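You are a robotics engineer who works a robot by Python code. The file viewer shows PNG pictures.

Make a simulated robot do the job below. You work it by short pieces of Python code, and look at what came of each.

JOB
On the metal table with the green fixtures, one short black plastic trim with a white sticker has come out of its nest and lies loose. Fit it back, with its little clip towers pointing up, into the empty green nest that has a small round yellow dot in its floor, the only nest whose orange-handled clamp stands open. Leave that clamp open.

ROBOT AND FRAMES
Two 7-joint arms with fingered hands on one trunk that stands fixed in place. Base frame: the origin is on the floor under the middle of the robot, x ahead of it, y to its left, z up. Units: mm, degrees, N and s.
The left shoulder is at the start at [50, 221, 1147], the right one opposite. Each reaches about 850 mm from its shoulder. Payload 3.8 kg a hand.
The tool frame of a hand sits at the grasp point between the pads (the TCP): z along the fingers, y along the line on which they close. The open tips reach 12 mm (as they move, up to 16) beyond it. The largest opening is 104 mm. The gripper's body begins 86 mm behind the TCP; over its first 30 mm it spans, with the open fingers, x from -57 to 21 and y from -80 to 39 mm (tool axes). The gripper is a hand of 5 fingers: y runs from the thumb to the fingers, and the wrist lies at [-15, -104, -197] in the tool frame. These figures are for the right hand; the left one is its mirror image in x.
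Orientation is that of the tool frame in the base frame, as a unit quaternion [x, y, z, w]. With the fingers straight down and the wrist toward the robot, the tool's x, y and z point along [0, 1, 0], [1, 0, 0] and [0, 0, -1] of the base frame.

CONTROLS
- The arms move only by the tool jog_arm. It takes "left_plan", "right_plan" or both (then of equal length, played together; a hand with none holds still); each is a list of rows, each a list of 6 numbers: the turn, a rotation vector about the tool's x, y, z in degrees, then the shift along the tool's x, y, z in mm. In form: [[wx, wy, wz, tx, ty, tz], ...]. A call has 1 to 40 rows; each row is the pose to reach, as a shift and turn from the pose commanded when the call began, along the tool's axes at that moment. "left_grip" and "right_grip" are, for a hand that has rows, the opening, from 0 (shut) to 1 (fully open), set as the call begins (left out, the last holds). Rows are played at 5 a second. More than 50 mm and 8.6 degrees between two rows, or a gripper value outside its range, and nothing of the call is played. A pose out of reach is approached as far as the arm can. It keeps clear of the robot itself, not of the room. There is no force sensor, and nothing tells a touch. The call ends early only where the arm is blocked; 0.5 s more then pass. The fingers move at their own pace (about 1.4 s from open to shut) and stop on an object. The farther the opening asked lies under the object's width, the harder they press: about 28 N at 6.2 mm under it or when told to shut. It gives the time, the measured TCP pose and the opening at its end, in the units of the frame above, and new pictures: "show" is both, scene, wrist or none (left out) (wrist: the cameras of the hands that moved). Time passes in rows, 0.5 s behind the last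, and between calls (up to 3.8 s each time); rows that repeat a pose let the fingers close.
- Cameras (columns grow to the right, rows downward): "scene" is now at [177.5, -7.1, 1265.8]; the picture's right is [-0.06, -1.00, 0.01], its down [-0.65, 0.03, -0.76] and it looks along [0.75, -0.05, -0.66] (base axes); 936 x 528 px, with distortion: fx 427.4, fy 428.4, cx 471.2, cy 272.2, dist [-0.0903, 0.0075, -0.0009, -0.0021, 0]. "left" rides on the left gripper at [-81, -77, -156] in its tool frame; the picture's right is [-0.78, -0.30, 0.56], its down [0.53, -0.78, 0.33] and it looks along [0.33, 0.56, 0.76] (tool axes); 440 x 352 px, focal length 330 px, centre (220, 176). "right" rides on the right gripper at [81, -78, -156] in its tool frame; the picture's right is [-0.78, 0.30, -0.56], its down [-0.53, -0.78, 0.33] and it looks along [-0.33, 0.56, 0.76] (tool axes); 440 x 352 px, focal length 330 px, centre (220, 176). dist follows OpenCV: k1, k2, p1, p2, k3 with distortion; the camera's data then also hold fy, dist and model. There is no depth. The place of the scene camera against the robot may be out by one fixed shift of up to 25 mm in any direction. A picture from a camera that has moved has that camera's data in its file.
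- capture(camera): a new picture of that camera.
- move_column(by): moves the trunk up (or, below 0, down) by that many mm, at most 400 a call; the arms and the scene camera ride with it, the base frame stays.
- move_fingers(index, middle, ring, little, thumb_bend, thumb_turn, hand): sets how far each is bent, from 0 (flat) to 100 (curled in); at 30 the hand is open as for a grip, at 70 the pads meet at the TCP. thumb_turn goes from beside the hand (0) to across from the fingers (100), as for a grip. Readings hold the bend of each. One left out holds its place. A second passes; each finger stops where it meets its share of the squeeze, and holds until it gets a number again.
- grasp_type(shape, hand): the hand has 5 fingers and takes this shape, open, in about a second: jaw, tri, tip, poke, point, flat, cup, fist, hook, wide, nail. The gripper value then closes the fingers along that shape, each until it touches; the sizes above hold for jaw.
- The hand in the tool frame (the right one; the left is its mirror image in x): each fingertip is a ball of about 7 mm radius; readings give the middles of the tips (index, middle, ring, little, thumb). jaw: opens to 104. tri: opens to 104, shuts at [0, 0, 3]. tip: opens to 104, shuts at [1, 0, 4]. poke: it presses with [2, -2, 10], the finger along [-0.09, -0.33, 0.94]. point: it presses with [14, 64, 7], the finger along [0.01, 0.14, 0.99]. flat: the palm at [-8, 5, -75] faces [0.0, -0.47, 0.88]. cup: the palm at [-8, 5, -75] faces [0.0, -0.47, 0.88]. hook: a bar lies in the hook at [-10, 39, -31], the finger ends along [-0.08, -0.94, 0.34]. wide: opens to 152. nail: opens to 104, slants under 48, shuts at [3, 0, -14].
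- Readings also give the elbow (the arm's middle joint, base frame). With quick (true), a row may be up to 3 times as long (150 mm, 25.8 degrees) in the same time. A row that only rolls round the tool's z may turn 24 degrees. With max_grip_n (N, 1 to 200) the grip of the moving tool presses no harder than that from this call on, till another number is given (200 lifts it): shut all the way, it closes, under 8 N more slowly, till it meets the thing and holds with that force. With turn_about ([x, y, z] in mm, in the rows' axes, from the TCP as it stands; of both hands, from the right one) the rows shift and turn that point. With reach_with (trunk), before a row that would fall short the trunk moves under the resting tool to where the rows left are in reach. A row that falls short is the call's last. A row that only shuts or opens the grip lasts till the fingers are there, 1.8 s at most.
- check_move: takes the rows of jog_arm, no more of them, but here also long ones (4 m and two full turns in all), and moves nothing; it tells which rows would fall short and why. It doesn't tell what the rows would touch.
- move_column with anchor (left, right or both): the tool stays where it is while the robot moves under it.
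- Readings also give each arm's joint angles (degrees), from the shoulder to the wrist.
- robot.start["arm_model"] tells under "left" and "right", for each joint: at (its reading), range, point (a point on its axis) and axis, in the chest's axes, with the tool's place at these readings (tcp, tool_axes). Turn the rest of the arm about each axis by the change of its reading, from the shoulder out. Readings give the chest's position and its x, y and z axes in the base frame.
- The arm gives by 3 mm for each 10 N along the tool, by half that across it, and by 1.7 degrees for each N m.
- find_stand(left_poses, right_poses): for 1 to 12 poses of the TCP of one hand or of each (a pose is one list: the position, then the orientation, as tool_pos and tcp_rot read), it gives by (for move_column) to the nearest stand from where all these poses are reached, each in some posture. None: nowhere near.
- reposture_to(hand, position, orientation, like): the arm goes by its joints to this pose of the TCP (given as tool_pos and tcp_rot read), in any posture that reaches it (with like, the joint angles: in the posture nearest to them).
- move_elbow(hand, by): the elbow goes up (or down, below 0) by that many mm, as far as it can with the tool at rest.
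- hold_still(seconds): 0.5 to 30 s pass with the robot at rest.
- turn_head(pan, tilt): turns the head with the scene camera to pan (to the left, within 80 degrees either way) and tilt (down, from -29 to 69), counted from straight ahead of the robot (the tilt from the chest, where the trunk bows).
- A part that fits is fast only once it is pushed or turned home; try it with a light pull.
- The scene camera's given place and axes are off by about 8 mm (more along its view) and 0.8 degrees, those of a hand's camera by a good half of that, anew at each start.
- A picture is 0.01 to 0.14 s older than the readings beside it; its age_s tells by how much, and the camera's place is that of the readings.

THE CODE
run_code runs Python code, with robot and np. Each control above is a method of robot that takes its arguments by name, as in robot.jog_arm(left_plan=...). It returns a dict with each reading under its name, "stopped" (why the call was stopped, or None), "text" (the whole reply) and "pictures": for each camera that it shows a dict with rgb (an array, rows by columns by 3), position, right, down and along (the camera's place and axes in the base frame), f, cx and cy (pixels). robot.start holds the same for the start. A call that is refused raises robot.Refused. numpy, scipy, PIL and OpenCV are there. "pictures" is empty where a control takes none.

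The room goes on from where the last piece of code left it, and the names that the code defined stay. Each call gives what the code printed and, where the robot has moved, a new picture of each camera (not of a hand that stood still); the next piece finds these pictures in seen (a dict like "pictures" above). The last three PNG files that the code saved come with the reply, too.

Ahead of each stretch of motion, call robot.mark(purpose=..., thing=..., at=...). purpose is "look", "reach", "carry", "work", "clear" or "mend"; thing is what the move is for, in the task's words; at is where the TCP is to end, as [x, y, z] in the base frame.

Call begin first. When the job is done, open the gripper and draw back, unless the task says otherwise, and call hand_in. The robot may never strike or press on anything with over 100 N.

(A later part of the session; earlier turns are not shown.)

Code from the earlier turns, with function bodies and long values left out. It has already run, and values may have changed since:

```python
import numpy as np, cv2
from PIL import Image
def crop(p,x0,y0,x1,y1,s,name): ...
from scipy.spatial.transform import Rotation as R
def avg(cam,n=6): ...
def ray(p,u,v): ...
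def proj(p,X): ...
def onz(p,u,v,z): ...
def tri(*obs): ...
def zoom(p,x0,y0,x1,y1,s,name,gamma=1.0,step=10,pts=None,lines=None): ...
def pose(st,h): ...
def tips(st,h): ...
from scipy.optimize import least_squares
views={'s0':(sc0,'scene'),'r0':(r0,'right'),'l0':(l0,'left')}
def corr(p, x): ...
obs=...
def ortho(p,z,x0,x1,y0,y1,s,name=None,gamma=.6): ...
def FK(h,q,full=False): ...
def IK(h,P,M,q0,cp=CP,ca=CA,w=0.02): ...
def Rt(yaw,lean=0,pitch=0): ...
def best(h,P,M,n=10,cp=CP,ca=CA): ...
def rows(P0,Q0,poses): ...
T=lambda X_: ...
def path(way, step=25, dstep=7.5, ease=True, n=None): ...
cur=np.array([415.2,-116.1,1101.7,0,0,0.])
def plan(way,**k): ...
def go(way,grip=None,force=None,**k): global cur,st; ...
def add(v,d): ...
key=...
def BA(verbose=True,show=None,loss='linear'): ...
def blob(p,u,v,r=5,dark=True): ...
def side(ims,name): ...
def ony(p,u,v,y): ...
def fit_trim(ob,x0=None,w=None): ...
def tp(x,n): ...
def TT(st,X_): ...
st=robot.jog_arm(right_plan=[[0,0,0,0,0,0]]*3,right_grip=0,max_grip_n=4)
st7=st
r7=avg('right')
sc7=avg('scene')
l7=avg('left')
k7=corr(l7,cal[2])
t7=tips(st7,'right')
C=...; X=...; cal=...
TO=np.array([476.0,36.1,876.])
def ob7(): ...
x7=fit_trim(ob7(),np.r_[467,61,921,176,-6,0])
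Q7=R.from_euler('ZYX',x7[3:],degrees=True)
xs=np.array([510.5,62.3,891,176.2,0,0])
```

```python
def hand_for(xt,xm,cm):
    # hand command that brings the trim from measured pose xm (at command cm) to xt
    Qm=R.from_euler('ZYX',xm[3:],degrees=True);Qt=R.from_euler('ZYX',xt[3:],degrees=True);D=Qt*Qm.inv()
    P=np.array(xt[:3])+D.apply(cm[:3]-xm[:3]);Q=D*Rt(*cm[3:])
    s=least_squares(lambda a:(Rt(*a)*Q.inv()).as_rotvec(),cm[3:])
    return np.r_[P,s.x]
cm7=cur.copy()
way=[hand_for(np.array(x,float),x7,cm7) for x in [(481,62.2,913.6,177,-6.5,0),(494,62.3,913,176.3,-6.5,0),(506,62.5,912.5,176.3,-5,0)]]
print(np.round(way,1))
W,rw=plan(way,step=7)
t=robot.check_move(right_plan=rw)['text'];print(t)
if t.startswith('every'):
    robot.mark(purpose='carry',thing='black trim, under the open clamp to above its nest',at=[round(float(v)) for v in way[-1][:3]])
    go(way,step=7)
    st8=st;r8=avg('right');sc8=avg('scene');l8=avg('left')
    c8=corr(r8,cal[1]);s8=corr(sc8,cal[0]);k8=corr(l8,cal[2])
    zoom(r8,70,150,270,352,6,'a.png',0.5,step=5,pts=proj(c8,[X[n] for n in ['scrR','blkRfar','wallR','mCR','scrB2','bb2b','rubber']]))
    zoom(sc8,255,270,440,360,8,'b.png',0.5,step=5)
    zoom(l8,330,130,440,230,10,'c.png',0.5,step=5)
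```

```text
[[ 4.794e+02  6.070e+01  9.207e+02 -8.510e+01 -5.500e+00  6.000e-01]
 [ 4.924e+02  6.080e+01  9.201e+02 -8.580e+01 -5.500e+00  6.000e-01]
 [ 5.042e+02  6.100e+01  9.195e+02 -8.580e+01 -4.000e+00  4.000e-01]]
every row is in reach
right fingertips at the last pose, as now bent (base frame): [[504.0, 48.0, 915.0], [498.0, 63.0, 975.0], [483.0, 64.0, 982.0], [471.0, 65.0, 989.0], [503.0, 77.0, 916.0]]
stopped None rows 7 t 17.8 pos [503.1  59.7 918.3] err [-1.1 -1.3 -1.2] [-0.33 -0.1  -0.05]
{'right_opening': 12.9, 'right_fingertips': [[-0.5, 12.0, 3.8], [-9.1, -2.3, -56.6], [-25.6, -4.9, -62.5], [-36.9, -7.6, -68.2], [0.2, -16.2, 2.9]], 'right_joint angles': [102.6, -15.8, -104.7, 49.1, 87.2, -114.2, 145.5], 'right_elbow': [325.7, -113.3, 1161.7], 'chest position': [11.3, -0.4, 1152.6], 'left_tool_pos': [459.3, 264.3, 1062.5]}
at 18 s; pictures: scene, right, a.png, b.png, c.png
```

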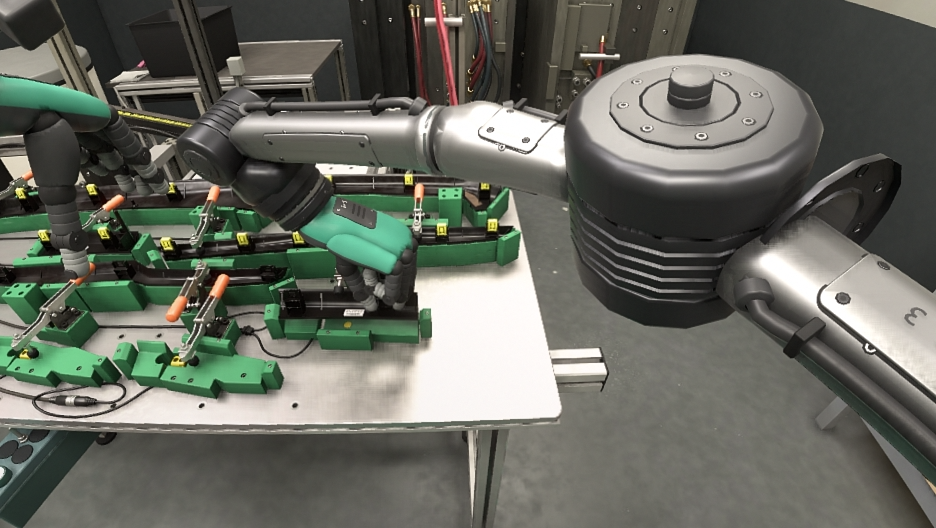

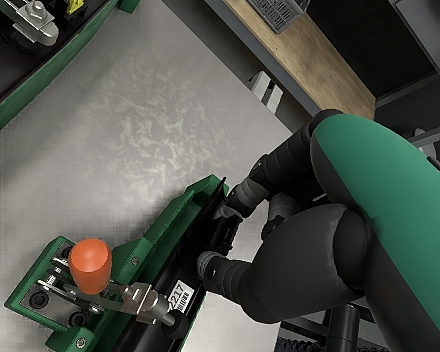

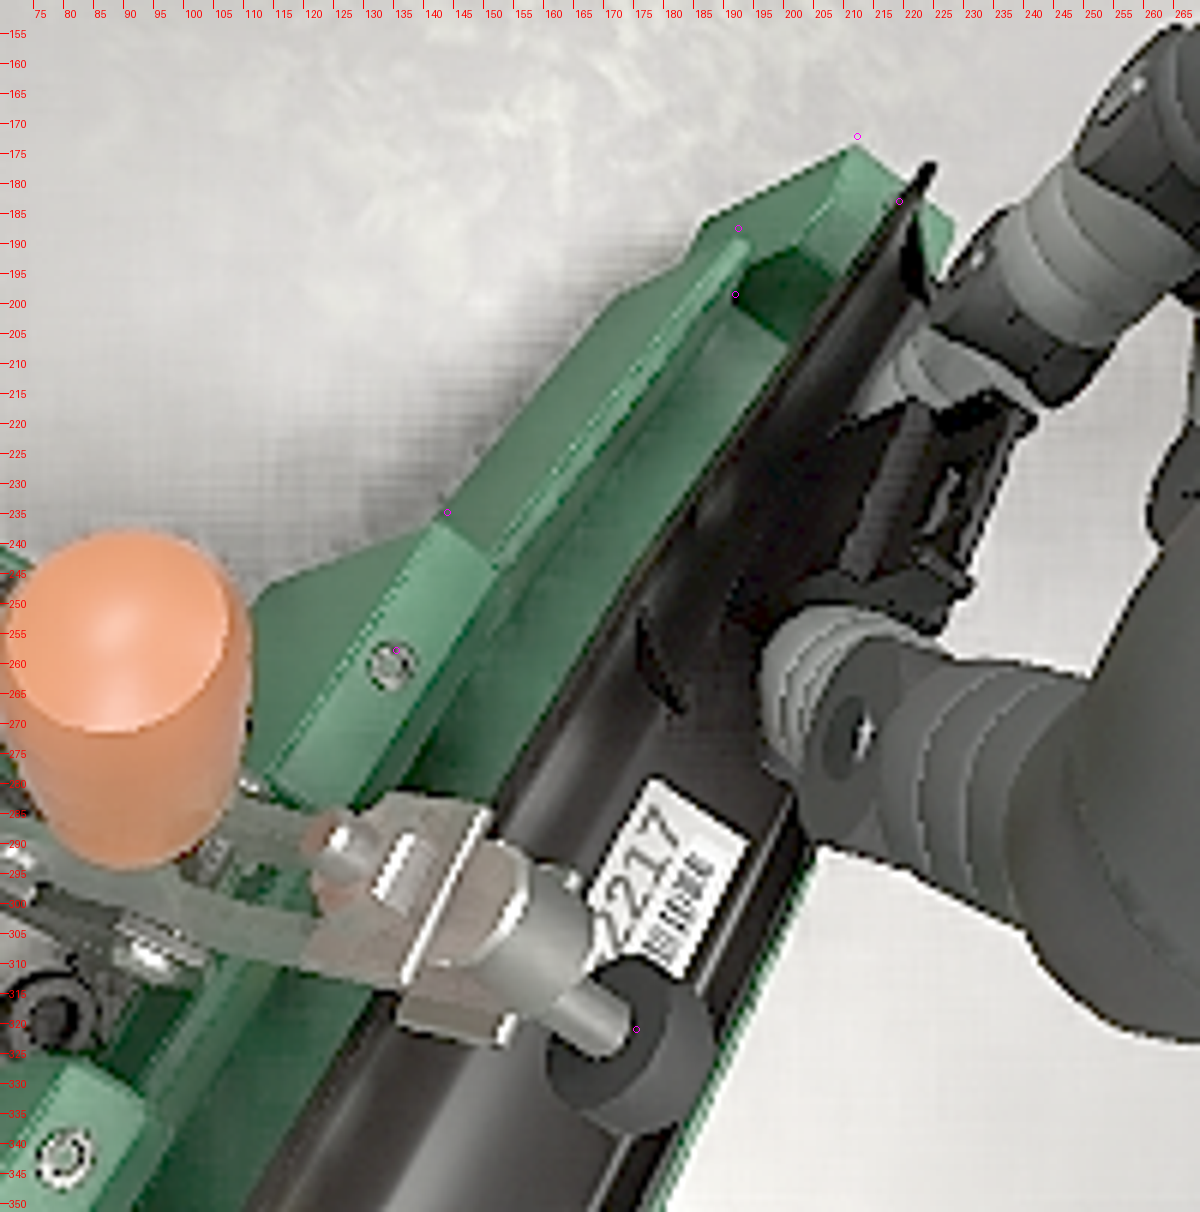

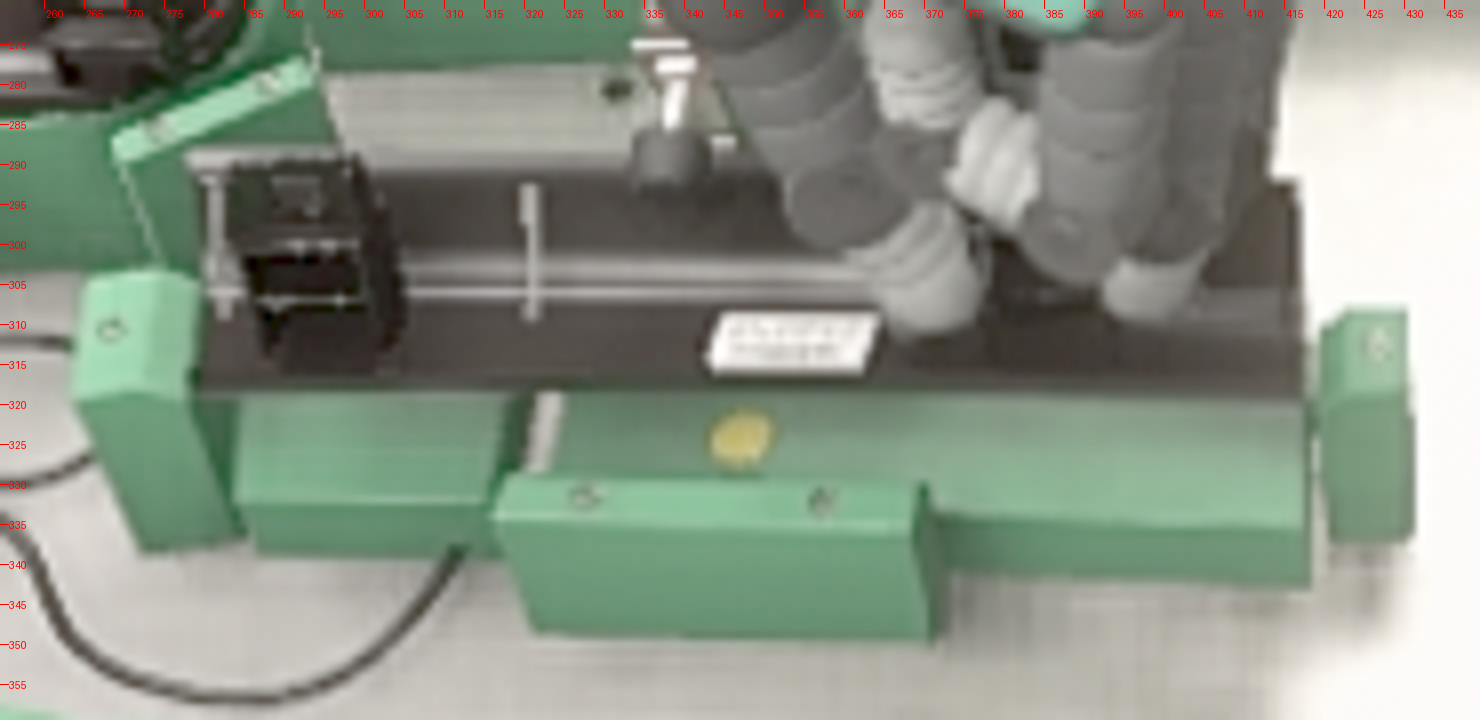

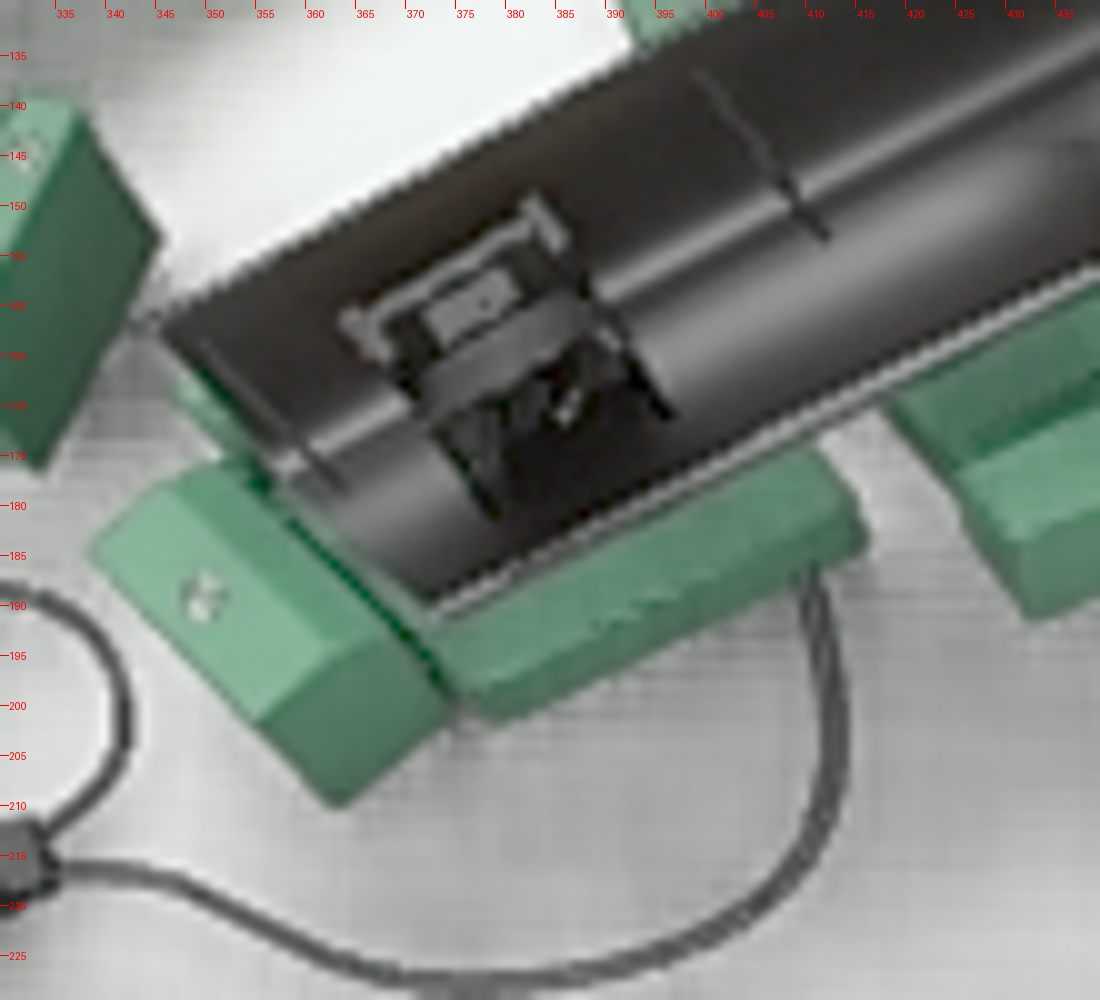

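```python
def refine(p,d):
    def res(x): return np.r_[((proj(corr(p,x),[X[n] for n in d])-np.array(list(d.values())))/0.4).ravel(),x/[.08,.08,.08,.7,.7,.7]]
    s=least_squares(res,np.zeros(6));print('refine',s.x.round(2),(0.4*np.linalg.norm(s.fun[:-6].reshape(-1,2),axis=1)).round(1));return corr(p,s.x)
c8r=refine(c8,{'blkRfar':(212,173.3),'scrB2':(134.7,260.2),'bb2b':(142.8,236),'rubber':(174.7,323.5),'scrB1':(80.2,342.3),'blkRtop':(228.7,186.7),'mCR':(191.3,200)})
s8r=refine(s8,{'scrR':(426.6,312.5),'blkRbot':(431,337),'scrL':(268.4,310.5),'dot':(347.2,324.1),'fs1':(327.4,331.5),'fs2':(357.3,332.1),'f1':(274.3,285.6),'f2':(288,279.8),'floorNR':(417.5,335.3)})
k8r=refine(k8,{'scrL':(349.7,189.3),'blkLtop':(355.5,201.5),'blkLbot':(363.3,210.5),'pNL':(377.7,198.3),'pNR':(414.8,179.5)})
x8=fit_trim([(c8r,{'trimNL':(225,176.3),'st4':(178.3,279),'st1':(194.5,290),'twA':(221.5,215.8),'twB':(209.3,244.3)}),
 (s8r,{'st4':(364.7,308.3),'st3':(344.3,308.3),'st2':(342.5,316.3),'st1':(362.7,316.2),'trimFR':(277.7,319.5),'trimNR':(277.5,288.7),'trimFL':(417.3,319.5),'trimNL':(416.7,292)}),
 (k8r,{'trimFR':(373.5,192),'trimNR':(342.5,161.5)})],np.r_[506,62,912,176,-5,0])
for n in ['trimNL','trimFL','trimNR','trimFR']: print(n,tp(x8,n).round(1))
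print('direct FR',tri((s8r,277.7,319.5),(k8r,373.5,192)),'NR',tri((s8r,277.5,288.7),(k8r,342.5,161.5)),'NL',tri((s8r,416.7,292),(c8r,225,176.3)))
```

```text
refine [ 0.02  0.02  0.01  0.29 -0.64  0.67] [0.2 0.5 0.7 0.2 0.1 0.3 0.3]
refine [ 0.01 -0.01 -0.    0.05 -0.01 -0.06] [0.2 0.3 0.1 0.  0.4 0.2 0.1 0.2 0.2]
refine [ 0.01 -0.01 -0.   -0.08 -0.13  0.04] [0.  0.1 0.1 0.1 0. ]
trim pose [ 5.069e+02  6.170e+01  9.135e+02  1.762e+02 -5.400e+00  9.000e-01] sd [0.1 0.1 0.2 0.2 0.7 0.3] res [0.9 0.6 1.  0.5 0.8 1.6 1.3 1.3 1.4 1.5 0.8 1.5 0.9 0.9 1.7]
trimNL [518.7  25.5 916.8]
trimFL [490.1  24.6 905.4]
trimNR [535.  190.7 912.8]
trimFR [498.6 184.  900. ]
direct FR (array([500.3, 184.6, 896.4]), [0.7, 0.7]) NR (array([537.7, 192. , 909.4]), [0.5, 0.5]) NL (array([519.4,  25.6, 917.4]), [0.0, 0.0])
at 18 s; pictures: none, as the robot has not moved
```

```python
x8b=np.array([507.6,62.0,913.0,176.0,-5.4,2.0]);cm8=cur.copy()
for n in ['trimNL','trimFL','trimNR','trimFR']: print(n,tp(x8b,n).round(1))
way=[hand_for(np.array(x,float),x8b,cm8) for x in [(508.3,62.5,905,176.3,-2,0.8),(508.5,62.6,897,176.3,-0.5,0.4),(508.5,62.6,891.2,176.3,0,0.3)]]
print(np.round(way,1))
W,rw=plan(way,step=4.5)
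t=robot.check_move(right_plan=rw)['text'];print(t)
if t.startswith('every'):
    robot.mark(purpose='carry',thing='black trim, down into the nest with the yellow dot',at=[round(float(v)) for v in way[-1][:3]])
    go(way,step=4.5)
    st9=st;r9=avg('right');sc9=avg('scene');l9=avg('left')
    c9=corr(r9,cal[1]);s9=corr(sc9,cal[0]);k9=corr(l9,cal[2])
    zoom(r9,90,140,270,352,6,'a.png',0.5,step=5,pts=proj(c9,[X[n] for n in ['scrR','blkRfar','wallR','mCR','scrB2','bb2b','rubber']]))
    zoom(sc9,255,270,440,360,8,'b.png',0.5,step=5)
    zoom(l9,330,130,440,230,10,'c.png',0.5,step=5)
```

```text
trimNL [519.3  25.8 917. ]
trimFL [490.8  24.7 905.6]
trimNR [535.9 190.9 909.7]
trimFR [499.5 184.  897.1]
[[ 5.045e+02  6.140e+01  9.113e+02 -8.560e+01 -4.000e-01  1.100e+00]
 [ 5.046e+02  6.150e+01  9.032e+02 -8.560e+01  1.100e+00  1.200e+00]
 [ 5.045e+02  6.140e+01  8.973e+02 -8.560e+01  1.600e+00  1.300e+00]]
every row is in reach
right fingertips at the last pose, as now bent (base frame): [[505.0, 48.0, 892.0], [493.0, 62.0, 952.0], [477.0, 63.0, 958.0], [465.0, 64.0, 964.0], [504.0, 77.0, 894.0]]
stopped None rows 6 t 19.4 pos [504.7  62.5 897.4] err [0.2 1.1 0.1] [ 0.16 -0.04  0.02]
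{'right_opening': 12.9, 'right_fingertips': [[-0.5, 12.0, 3.8], [-9.1, -2.3, -56.6], [-25.6, -4.9, -62.5], [-36.9, -7.6, -68.2], [0.2, -16.2, 2.9]], 'right_joint angles': [97.0, -11.6, -98.9, 57.2, 76.6, -113.4, 152.4], 'right_elbow': [330.2, -134.1, 1139.1], 'chest position': [10.8, 1.4, 1153.7], 'left_tool_pos': [459.0, 264.2, 1062.2]}
at 19 s; pictures: scene, right, a.png, b.png, c.png
```

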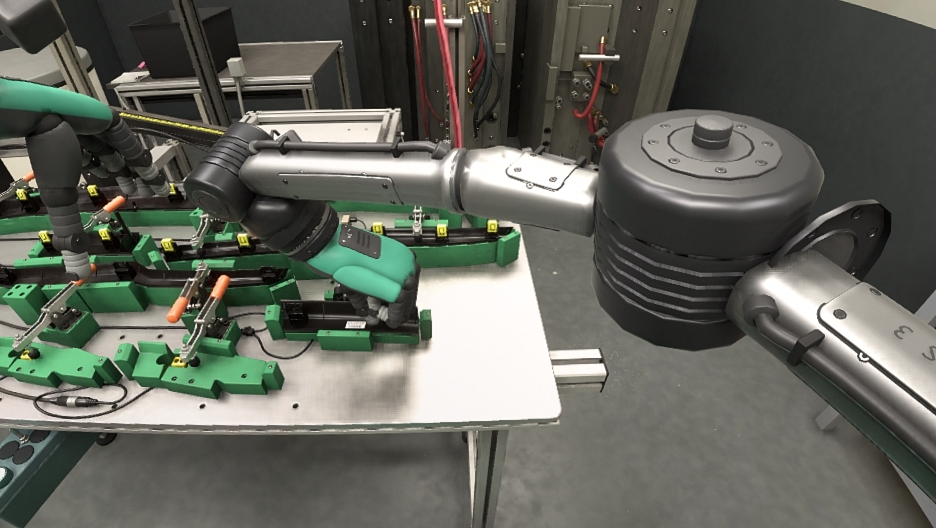

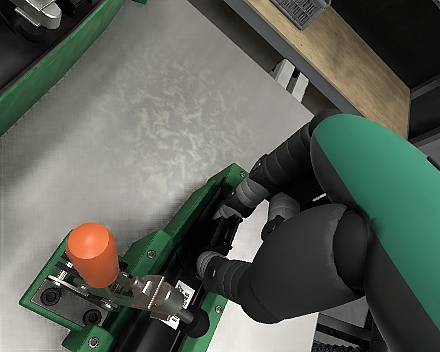

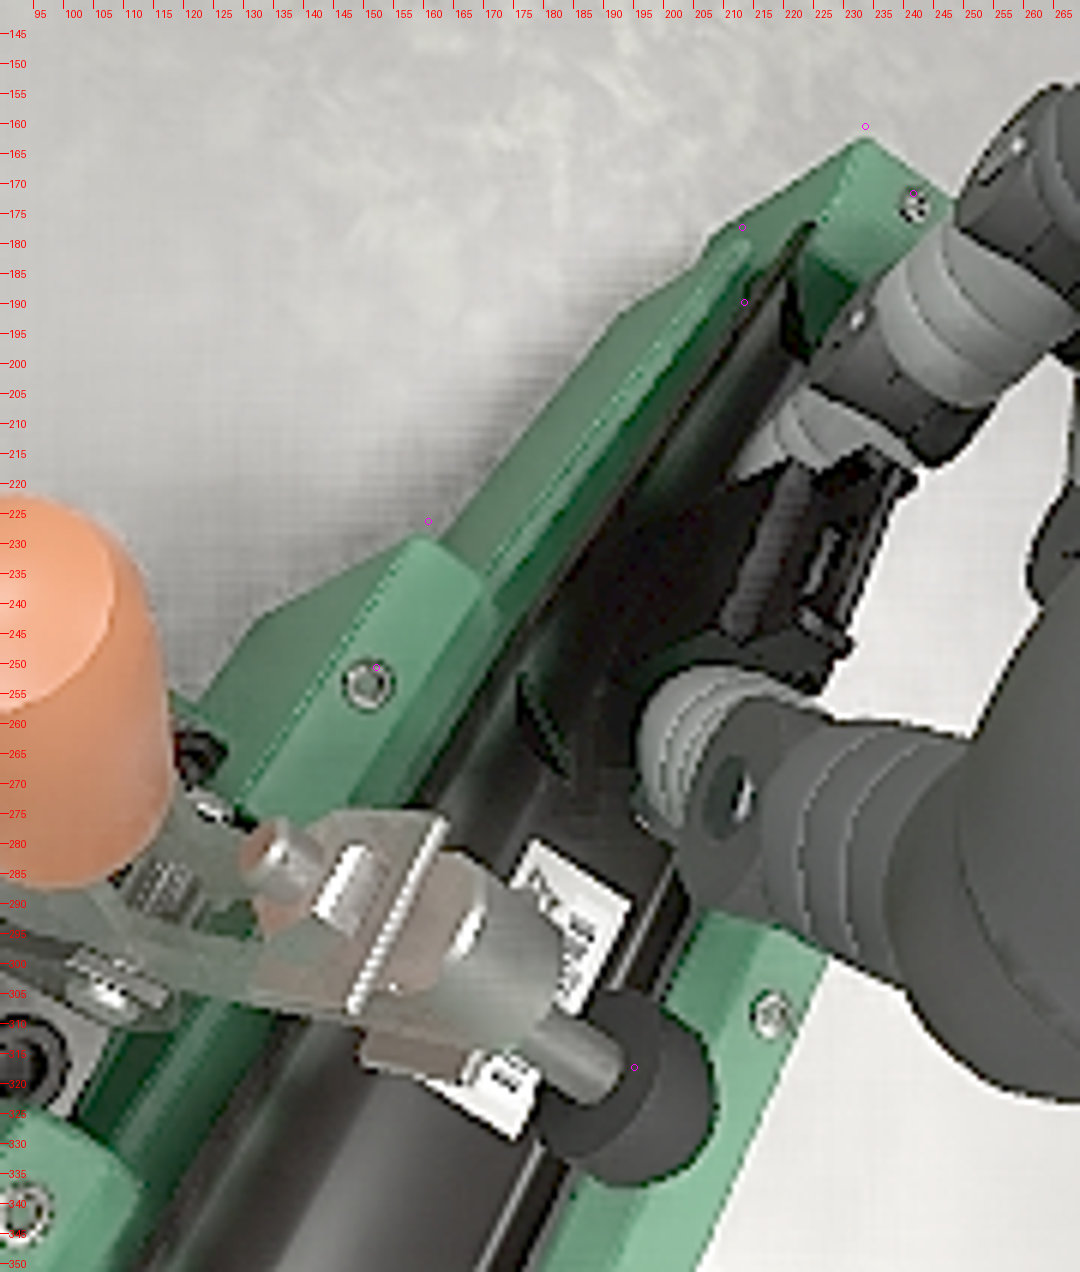

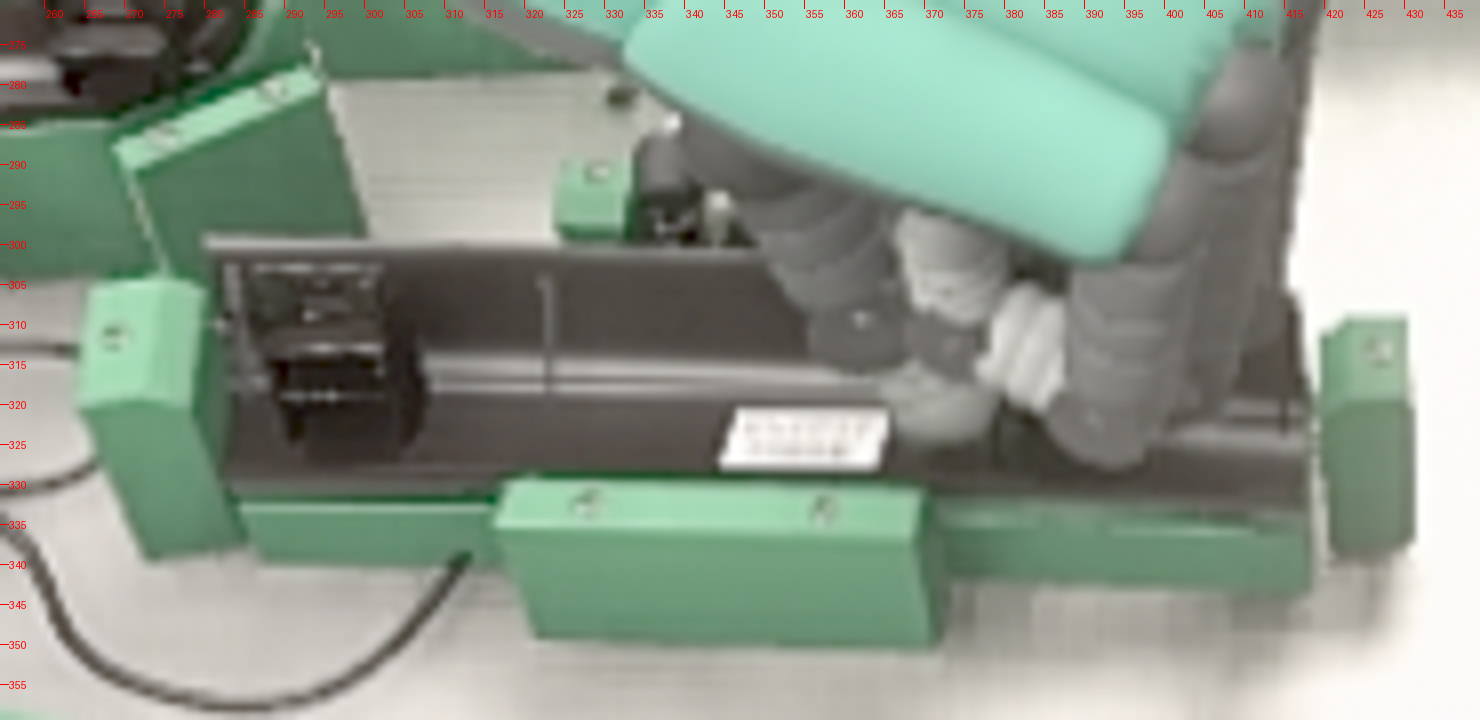

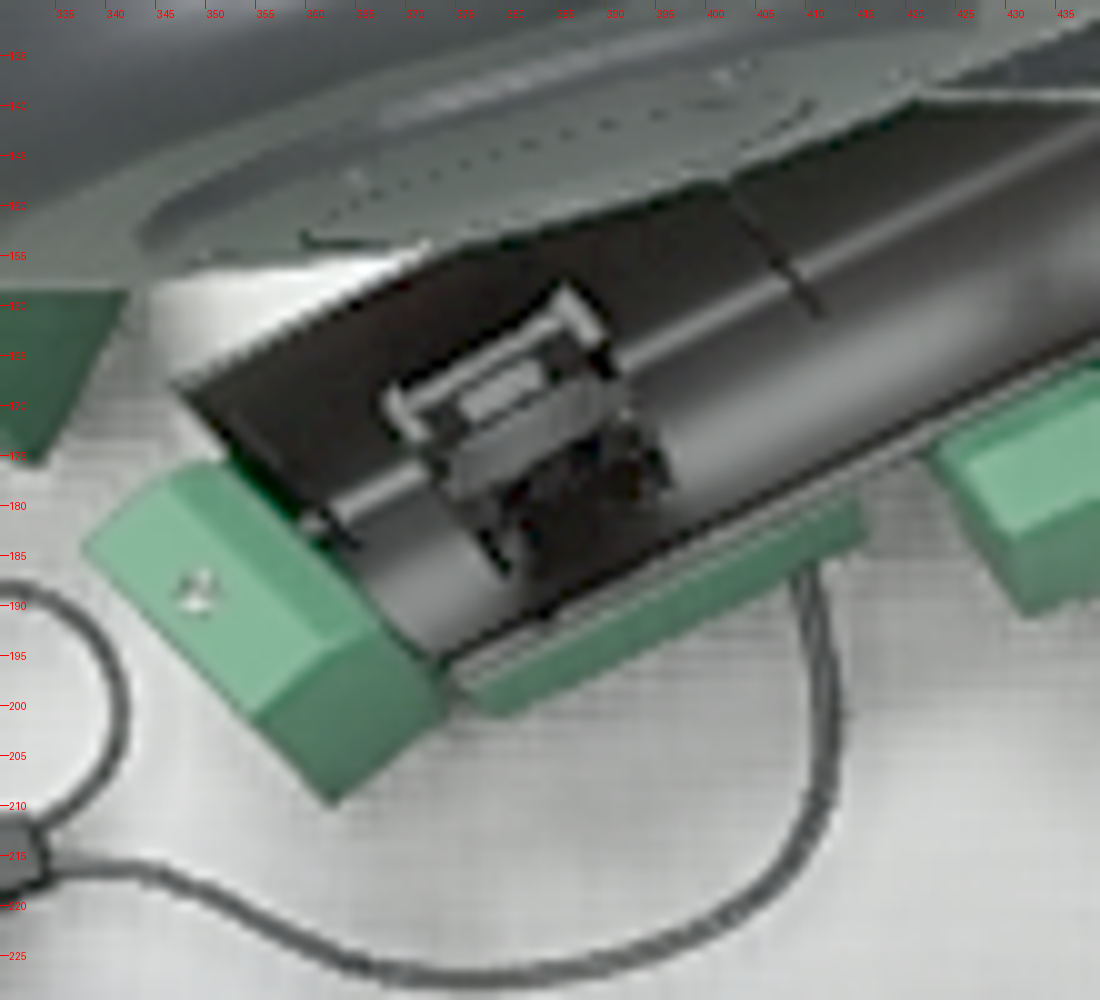

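```python
c9r=refine(c9,{'blkRfar':(233.7,162),'scrR':(242,173.6),'scrB2':(150.7,253.5),'bb2b':(160,228),'rubber':(193.7,321),'scrB1':(92.7,341.5),'fs2':(218,308.5)})
s9r=refine(s9,{'scrR':(426.8,313.2),'blkRbot':(431.3,337.7),'scrL':(268.7,311.4),'fs1':(328,332.3),'fs2':(357.7,333),'f1':(274.7,286.5),'f2':(288.5,280.6),'scrB1':(329.1,290.7),'fbBR':(371.5,350.6)})
k9r=refine(k9,{'scrL':(349,188.7),'blkLtop':(355,201),'blkLbot':(362.7,210.2)})
x9=fit_trim([(c9r,{'trimNL':(225,176.3),'st4':(178.5,279.3),'st1':(194.7,290.3),'st2':(175,329.5),'twA':(221.5,215.8),'twB':(209.3,244.3)}),
 (s9r,{'st4':(365.6,320.5),'st3':(346.5,320.4),'st2':(344.4,328),'st1':(364.5,328),'trimNR':(279.7,299),'trimFL':(417.7,333.3),'trimNL':(416.3,305.7)}),
 (k9r,{'trimFR':(375,198),'trimNR':(346,167.7)})],np.r_[508,62,892,176,0,0])
for n in ['trimNL','trimFL','trimNR','trimFR']: print(n,tp(x9,n).round(1))
print('direct FR',tri((s9r,282.7,330.7),(k9r,375,198)),'NR',tri((s9r,279.7,299),(k9r,346,167.7)),'NL',tri((s9r,416.3,305.7),(c9r,225,176.3)))
for a,b in [((365.6,320.5),(178.5,279.3)),((364.5,328),(194.7,290.3)),((344.4,328),(175,329.5))]: print('st',tri((s9r,*a),(c9r,*b)))
```

```text
refine [ 0.06 -0.05 -0.09  0.46 -0.72  1.12] [0.2 0.6 0.5 0.5 0.2 0.4 0.1]
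refine [ 0.   -0.    0.01 -0.08  0.05  0.15] [0.3 0.2 0.2 0.3 0.1 0.  0.1 0.2 0.1]
refine [ 0.    0.   -0.    0.08 -0.02  0.01] [0.2 0.  0.2]
trim pose [ 5.075e+02  6.310e+01  8.923e+02  1.767e+02 -7.000e-01 -1.300e+00] sd [0.1 0.1 0.3 0.2 0.7 0.3] res [0.8 0.2 0.9 0.2 0.4 0.8 1.  0.5 1.1 1.1 0.9 1.4 1.1 0.3 0.8]
trimNL [519.2  26.8 895.4]
trimFL [491.8  26.2 881.6]
trimNR [534.4 192.2 898. ]
trimFR [499.3 185.7 882. ]
direct FR (array([501.5, 185.9, 876.4]), [0.1, 0.1]) NR (array([535.5, 192.9, 896.2]), [0.7, 0.7]) NL (array([519.8,  27.5, 896.5]), [0.3, 0.3])
st (array([512.7,  89. , 879.8]), [0.2, 0.2])
st (array([501.2,  89.1, 879.3]), [0.5, 0.5])
st (array([502.2, 112.1, 879. ]), [0.3, 0.3])
at 19 s; pictures: none, as the robot has not moved
```

```python
robot.mark(purpose='carry',thing='black trim, set it on the nest floor',at=[505,61,895])
go([cur+np.array([0.3,-0.4,-2.0,0,0,0])],n=1)
robot.mark(purpose='clear',thing='black trim, let go',at=[505,61,895])
st=robot.jog_arm(right_plan=[[0,0,0,0,0,0]],right_grip=0.26)
print({k:st[k] for k in ['stopped','time','right_tool_pos','right_opening','right_fingertips']})
st10=st;r10=avg('right');sc10=avg('scene');l10=avg('left')
zoom(r10,90,140,270,352,6,'a.png',0.5,step=5)
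zoom(sc10,255,270,440,360,8,'b.png',0.5,step=5)
zoom(l10,330,130,440,230,10,'c.png',0.5,step=5)
```

```text
stopped None rows 1 t 20.3 pos [505.4  61.6 894.1] err [ 0.6  0.6 -1.2] [ 0.16 -0.04  0.02]
{'right_opening': 12.3, 'right_fingertips': [[-0.5, 12.0, 3.8], [-9.1, -2.3, -56.6], [-25.6, -4.9, -62.5], [-36.9, -7.6, -68.2], [-0.2, -15.1, 3.2]], 'right_joint angles': [96.8, -11.5, -99.0, 57.4, 76.5, -113.2, 152.6], 'right_elbow': [331.2, -134.1, 1138.6], 'chest position': [11.0, 1.4, 1153.7], 'left_tool_pos': [459.2, 264.4, 1062.5]}
{'stopped': None, 'time': 21.8, 'right_tool_pos': [505.3, 61.5, 894.1], 'right_opening': 30.0, 'right_fingertips': [[-0.6, 21.2, 3.6], [-8.7, -4.1, -50.0], [-24.2, -5.5, -58.0], [-37.0, -6.5, -64.2], [0.0, -20.6, 1.7]]}
at 22 s; pictures: scene, right, a.png, b.png, c.png
```

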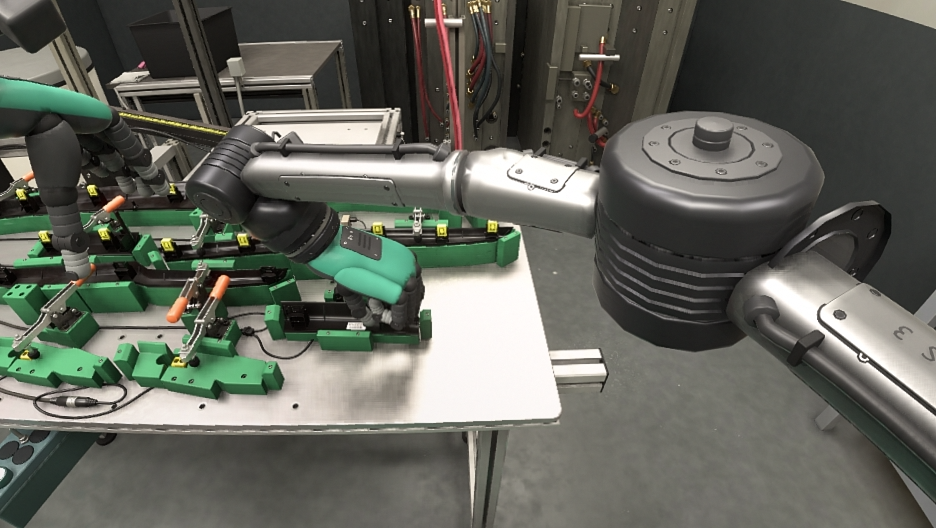

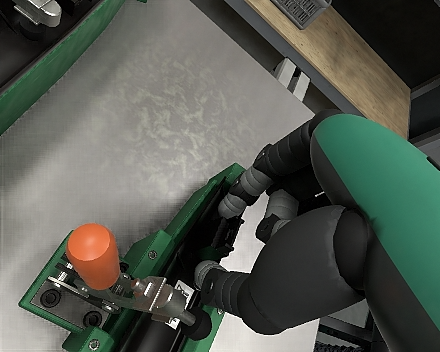

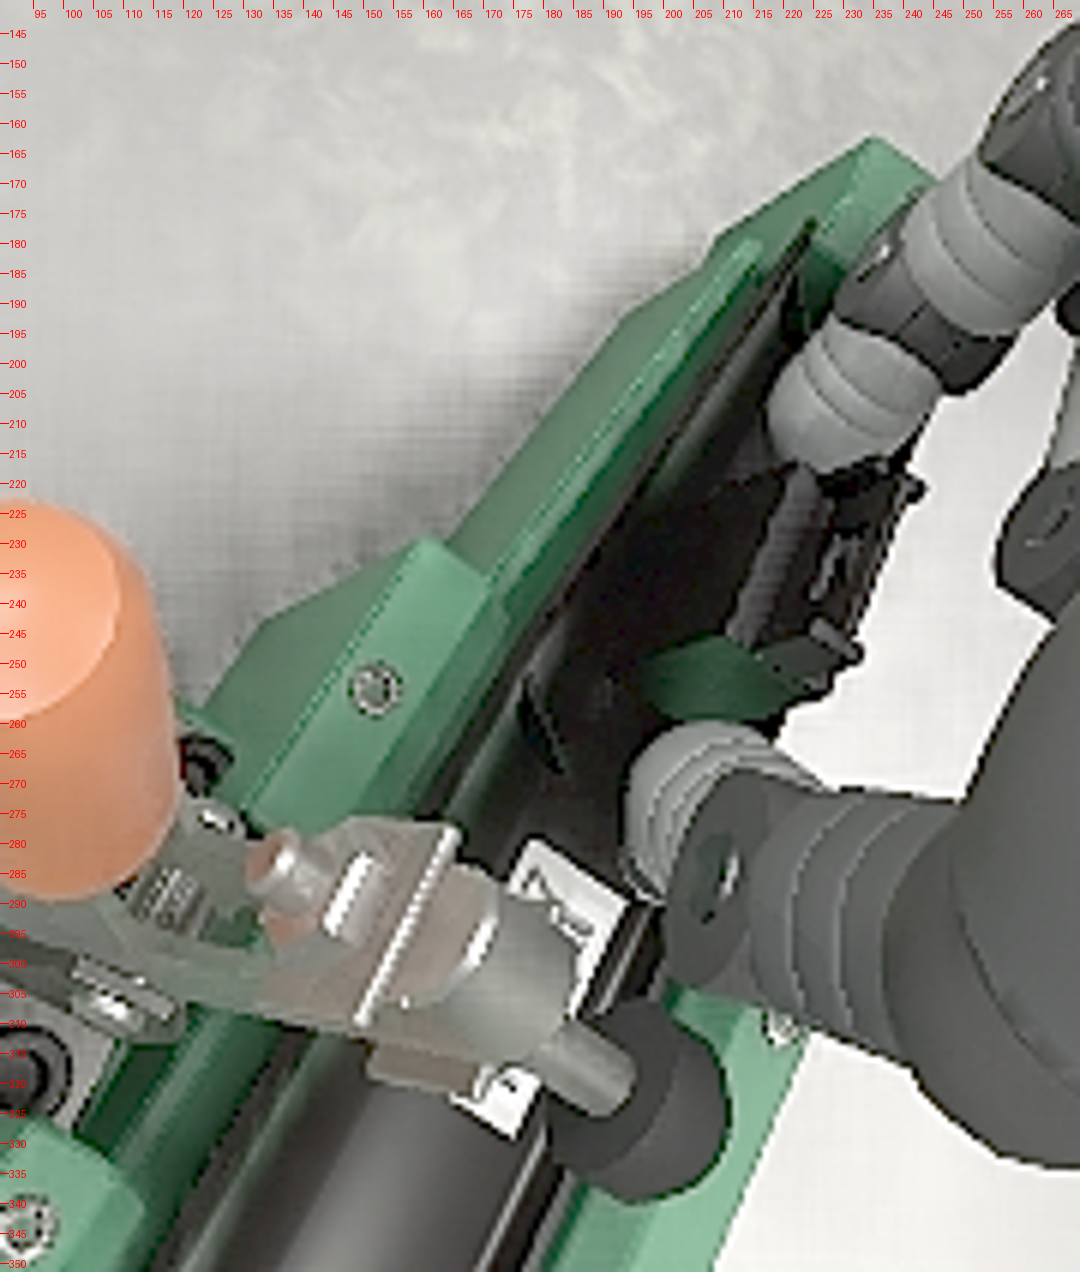

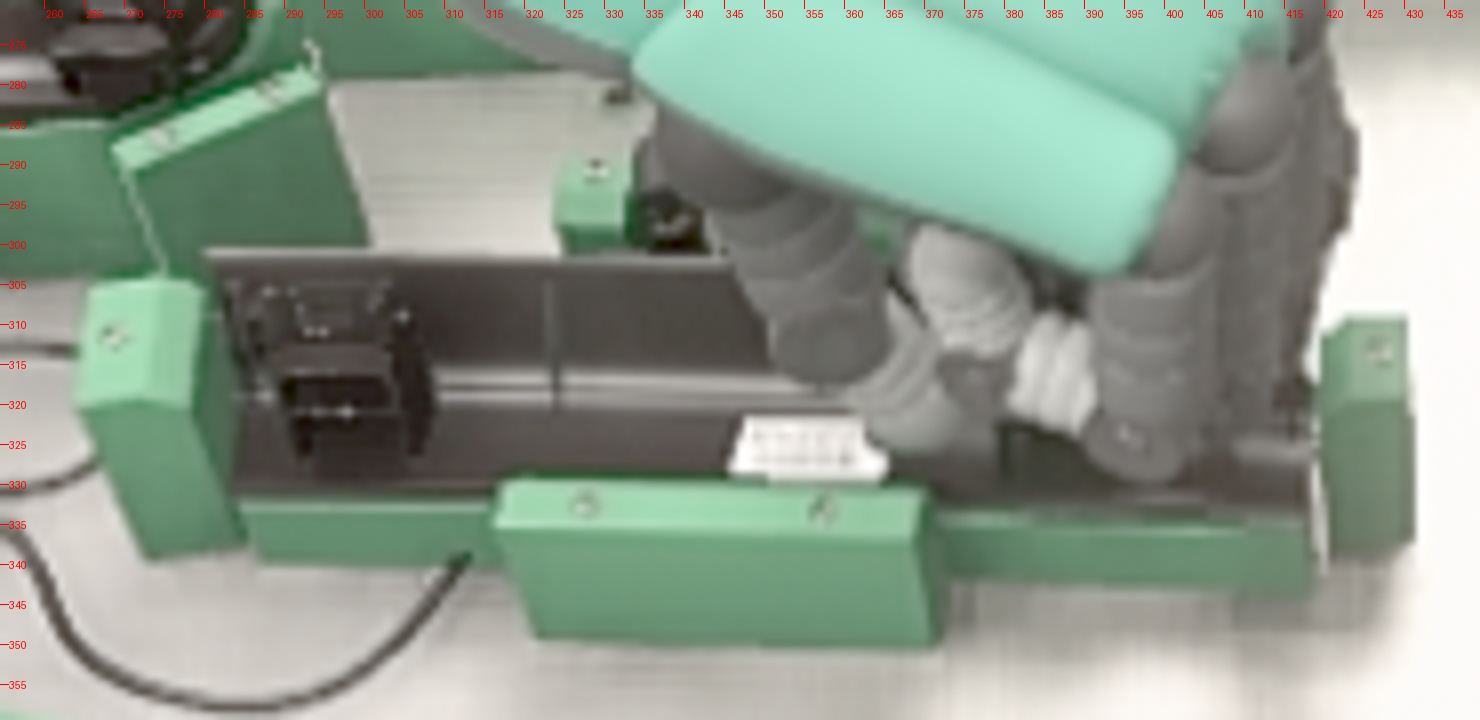

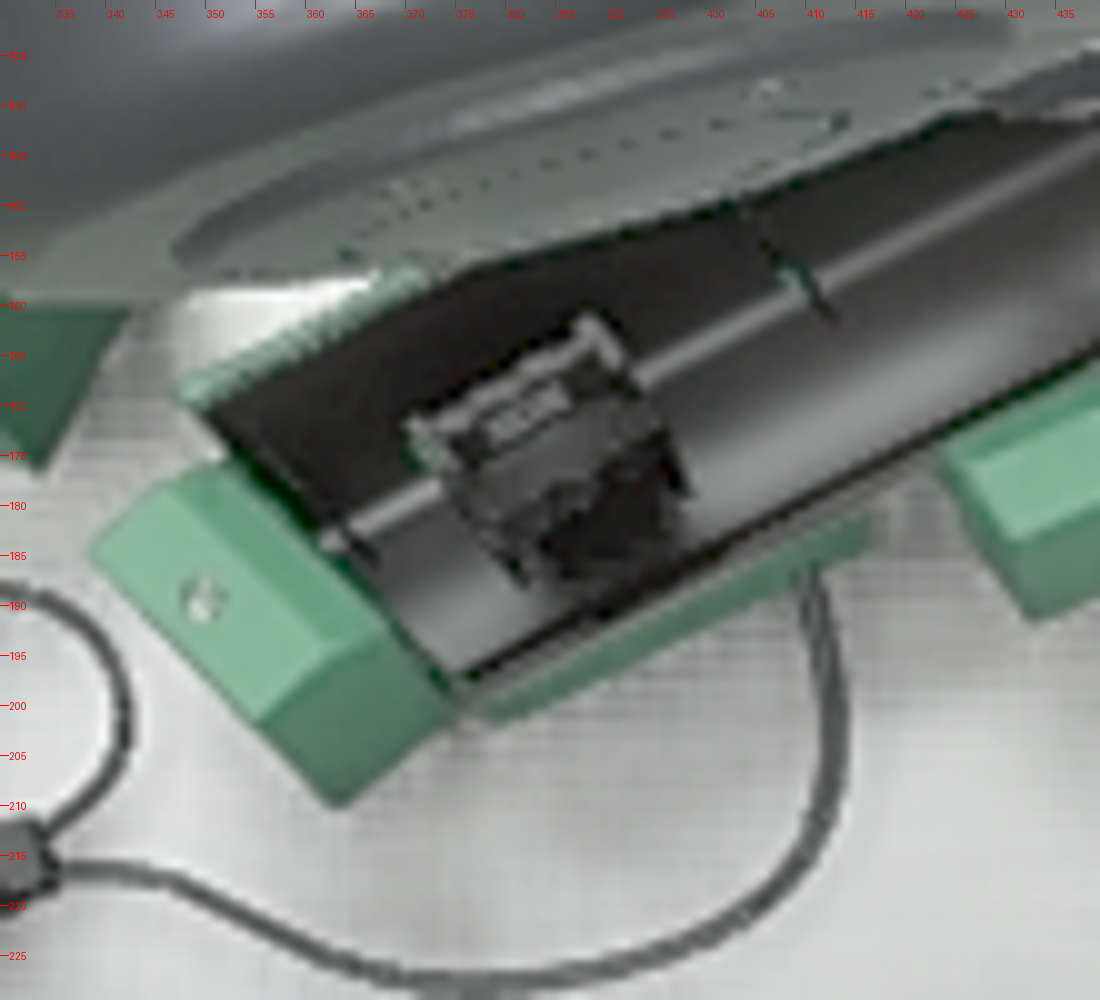

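```python
robot.mark(purpose='clear',thing='hand away from the trim and its nest',at=[430,-70,1030])
w1=[(504.5,61,915,-85.6,1.6,1.3),(503,59,932,-85,1.6,1.3),(490,35,965,-75,1,1)]
W,rw=plan(w1,step=14);t=robot.check_move(right_plan=rw)['text'];print(t)
if t.startswith('every'):
    go(w1,step=14)
    w2=[(430,-70,1030,-10,0,0)]
    W,rw=plan(w2,step=25,dstep=8);t=robot.check_move(right_plan=rw)['text'];print(t)
    if t.startswith('every') and st['stopped'] is None: go(w2,grip=1.0,step=25,dstep=8)
st11=st;r11=avg('right');sc11=avg('scene');l11=avg('left')
zoom(sc11,255,230,445,360,8,'a.png',0.6,step=5)
zoom(l11,320,50,440,220,7,'b.png',0.55,step=5)
Image.fromarray(r11['rgb']).resize((1100,880),Image.BICUBIC).save('c.png')
```

```text
every row is in reach
right fingertips at the last pose, as now bent (base frame): [[495.0, 14.0, 960.0], [480.0, 36.0, 1013.0], [463.0, 32.0, 1022.0], [451.0, 30.0, 1028.0], [484.0, 55.0, 962.0]]
stopped None rows 7 t 23.7 pos [490.4  34.5 964.2] err [ 0.4 -0.5 -0.8] [0.   0.17 0.05]
{'right_opening': 30.0, 'right_fingertips': [[-0.6, 21.2, 3.6], [-8.0, -3.3, -48.2], [-25.0, -7.7, -54.9], [-36.6, -8.5, -62.0], [0.0, -20.6, 1.7]], 'right_joint angles': [106.3, -1.9, -97.5, 75.0, 80.9, -115.5, 147.7], 'right_elbow': [337.8, -181.7, 1188.4], 'chest position': [10.1, -1.3, 1154.7], 'left_tool_pos': [459.1, 264.3, 1062.6]}
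every row is in reach
right fingertips at the last pose, as now bent (base frame): [[450.0, -74.0, 1025.0], [424.0, -78.0, 1077.0], [418.0, -94.0, 1084.0], [415.0, -105.0, 1091.0], [409.0, -67.0, 1027.0]]
stopped None rows 10 t 26.2 pos [ 428.7  -69.5 1030. ] err [-1.3  0.5  0. ] [ 0.13 -0.34  0.34]
{'right_opening': 98.3, 'right_fingertips': [[0.3, 59.2, 2.1], [-8.6, -4.3, -47.4], [-25.0, -7.7, -54.9], [-36.6, -8.5, -62.0], [0.2, -58.5, 1.5]], 'right_joint angles': [125.9, 40.9, -100.3, 128.8, 74.1, -87.6, 97.6], 'right_elbow': [268.2, -390.9, 1249.0], 'chest position': [12.1, 0.3, 1151.7], 'left_tool_pos': [459.2, 264.2, 1062.5]}
at 26 s; pictures: scene, right, a.png, b.png, c.png
```

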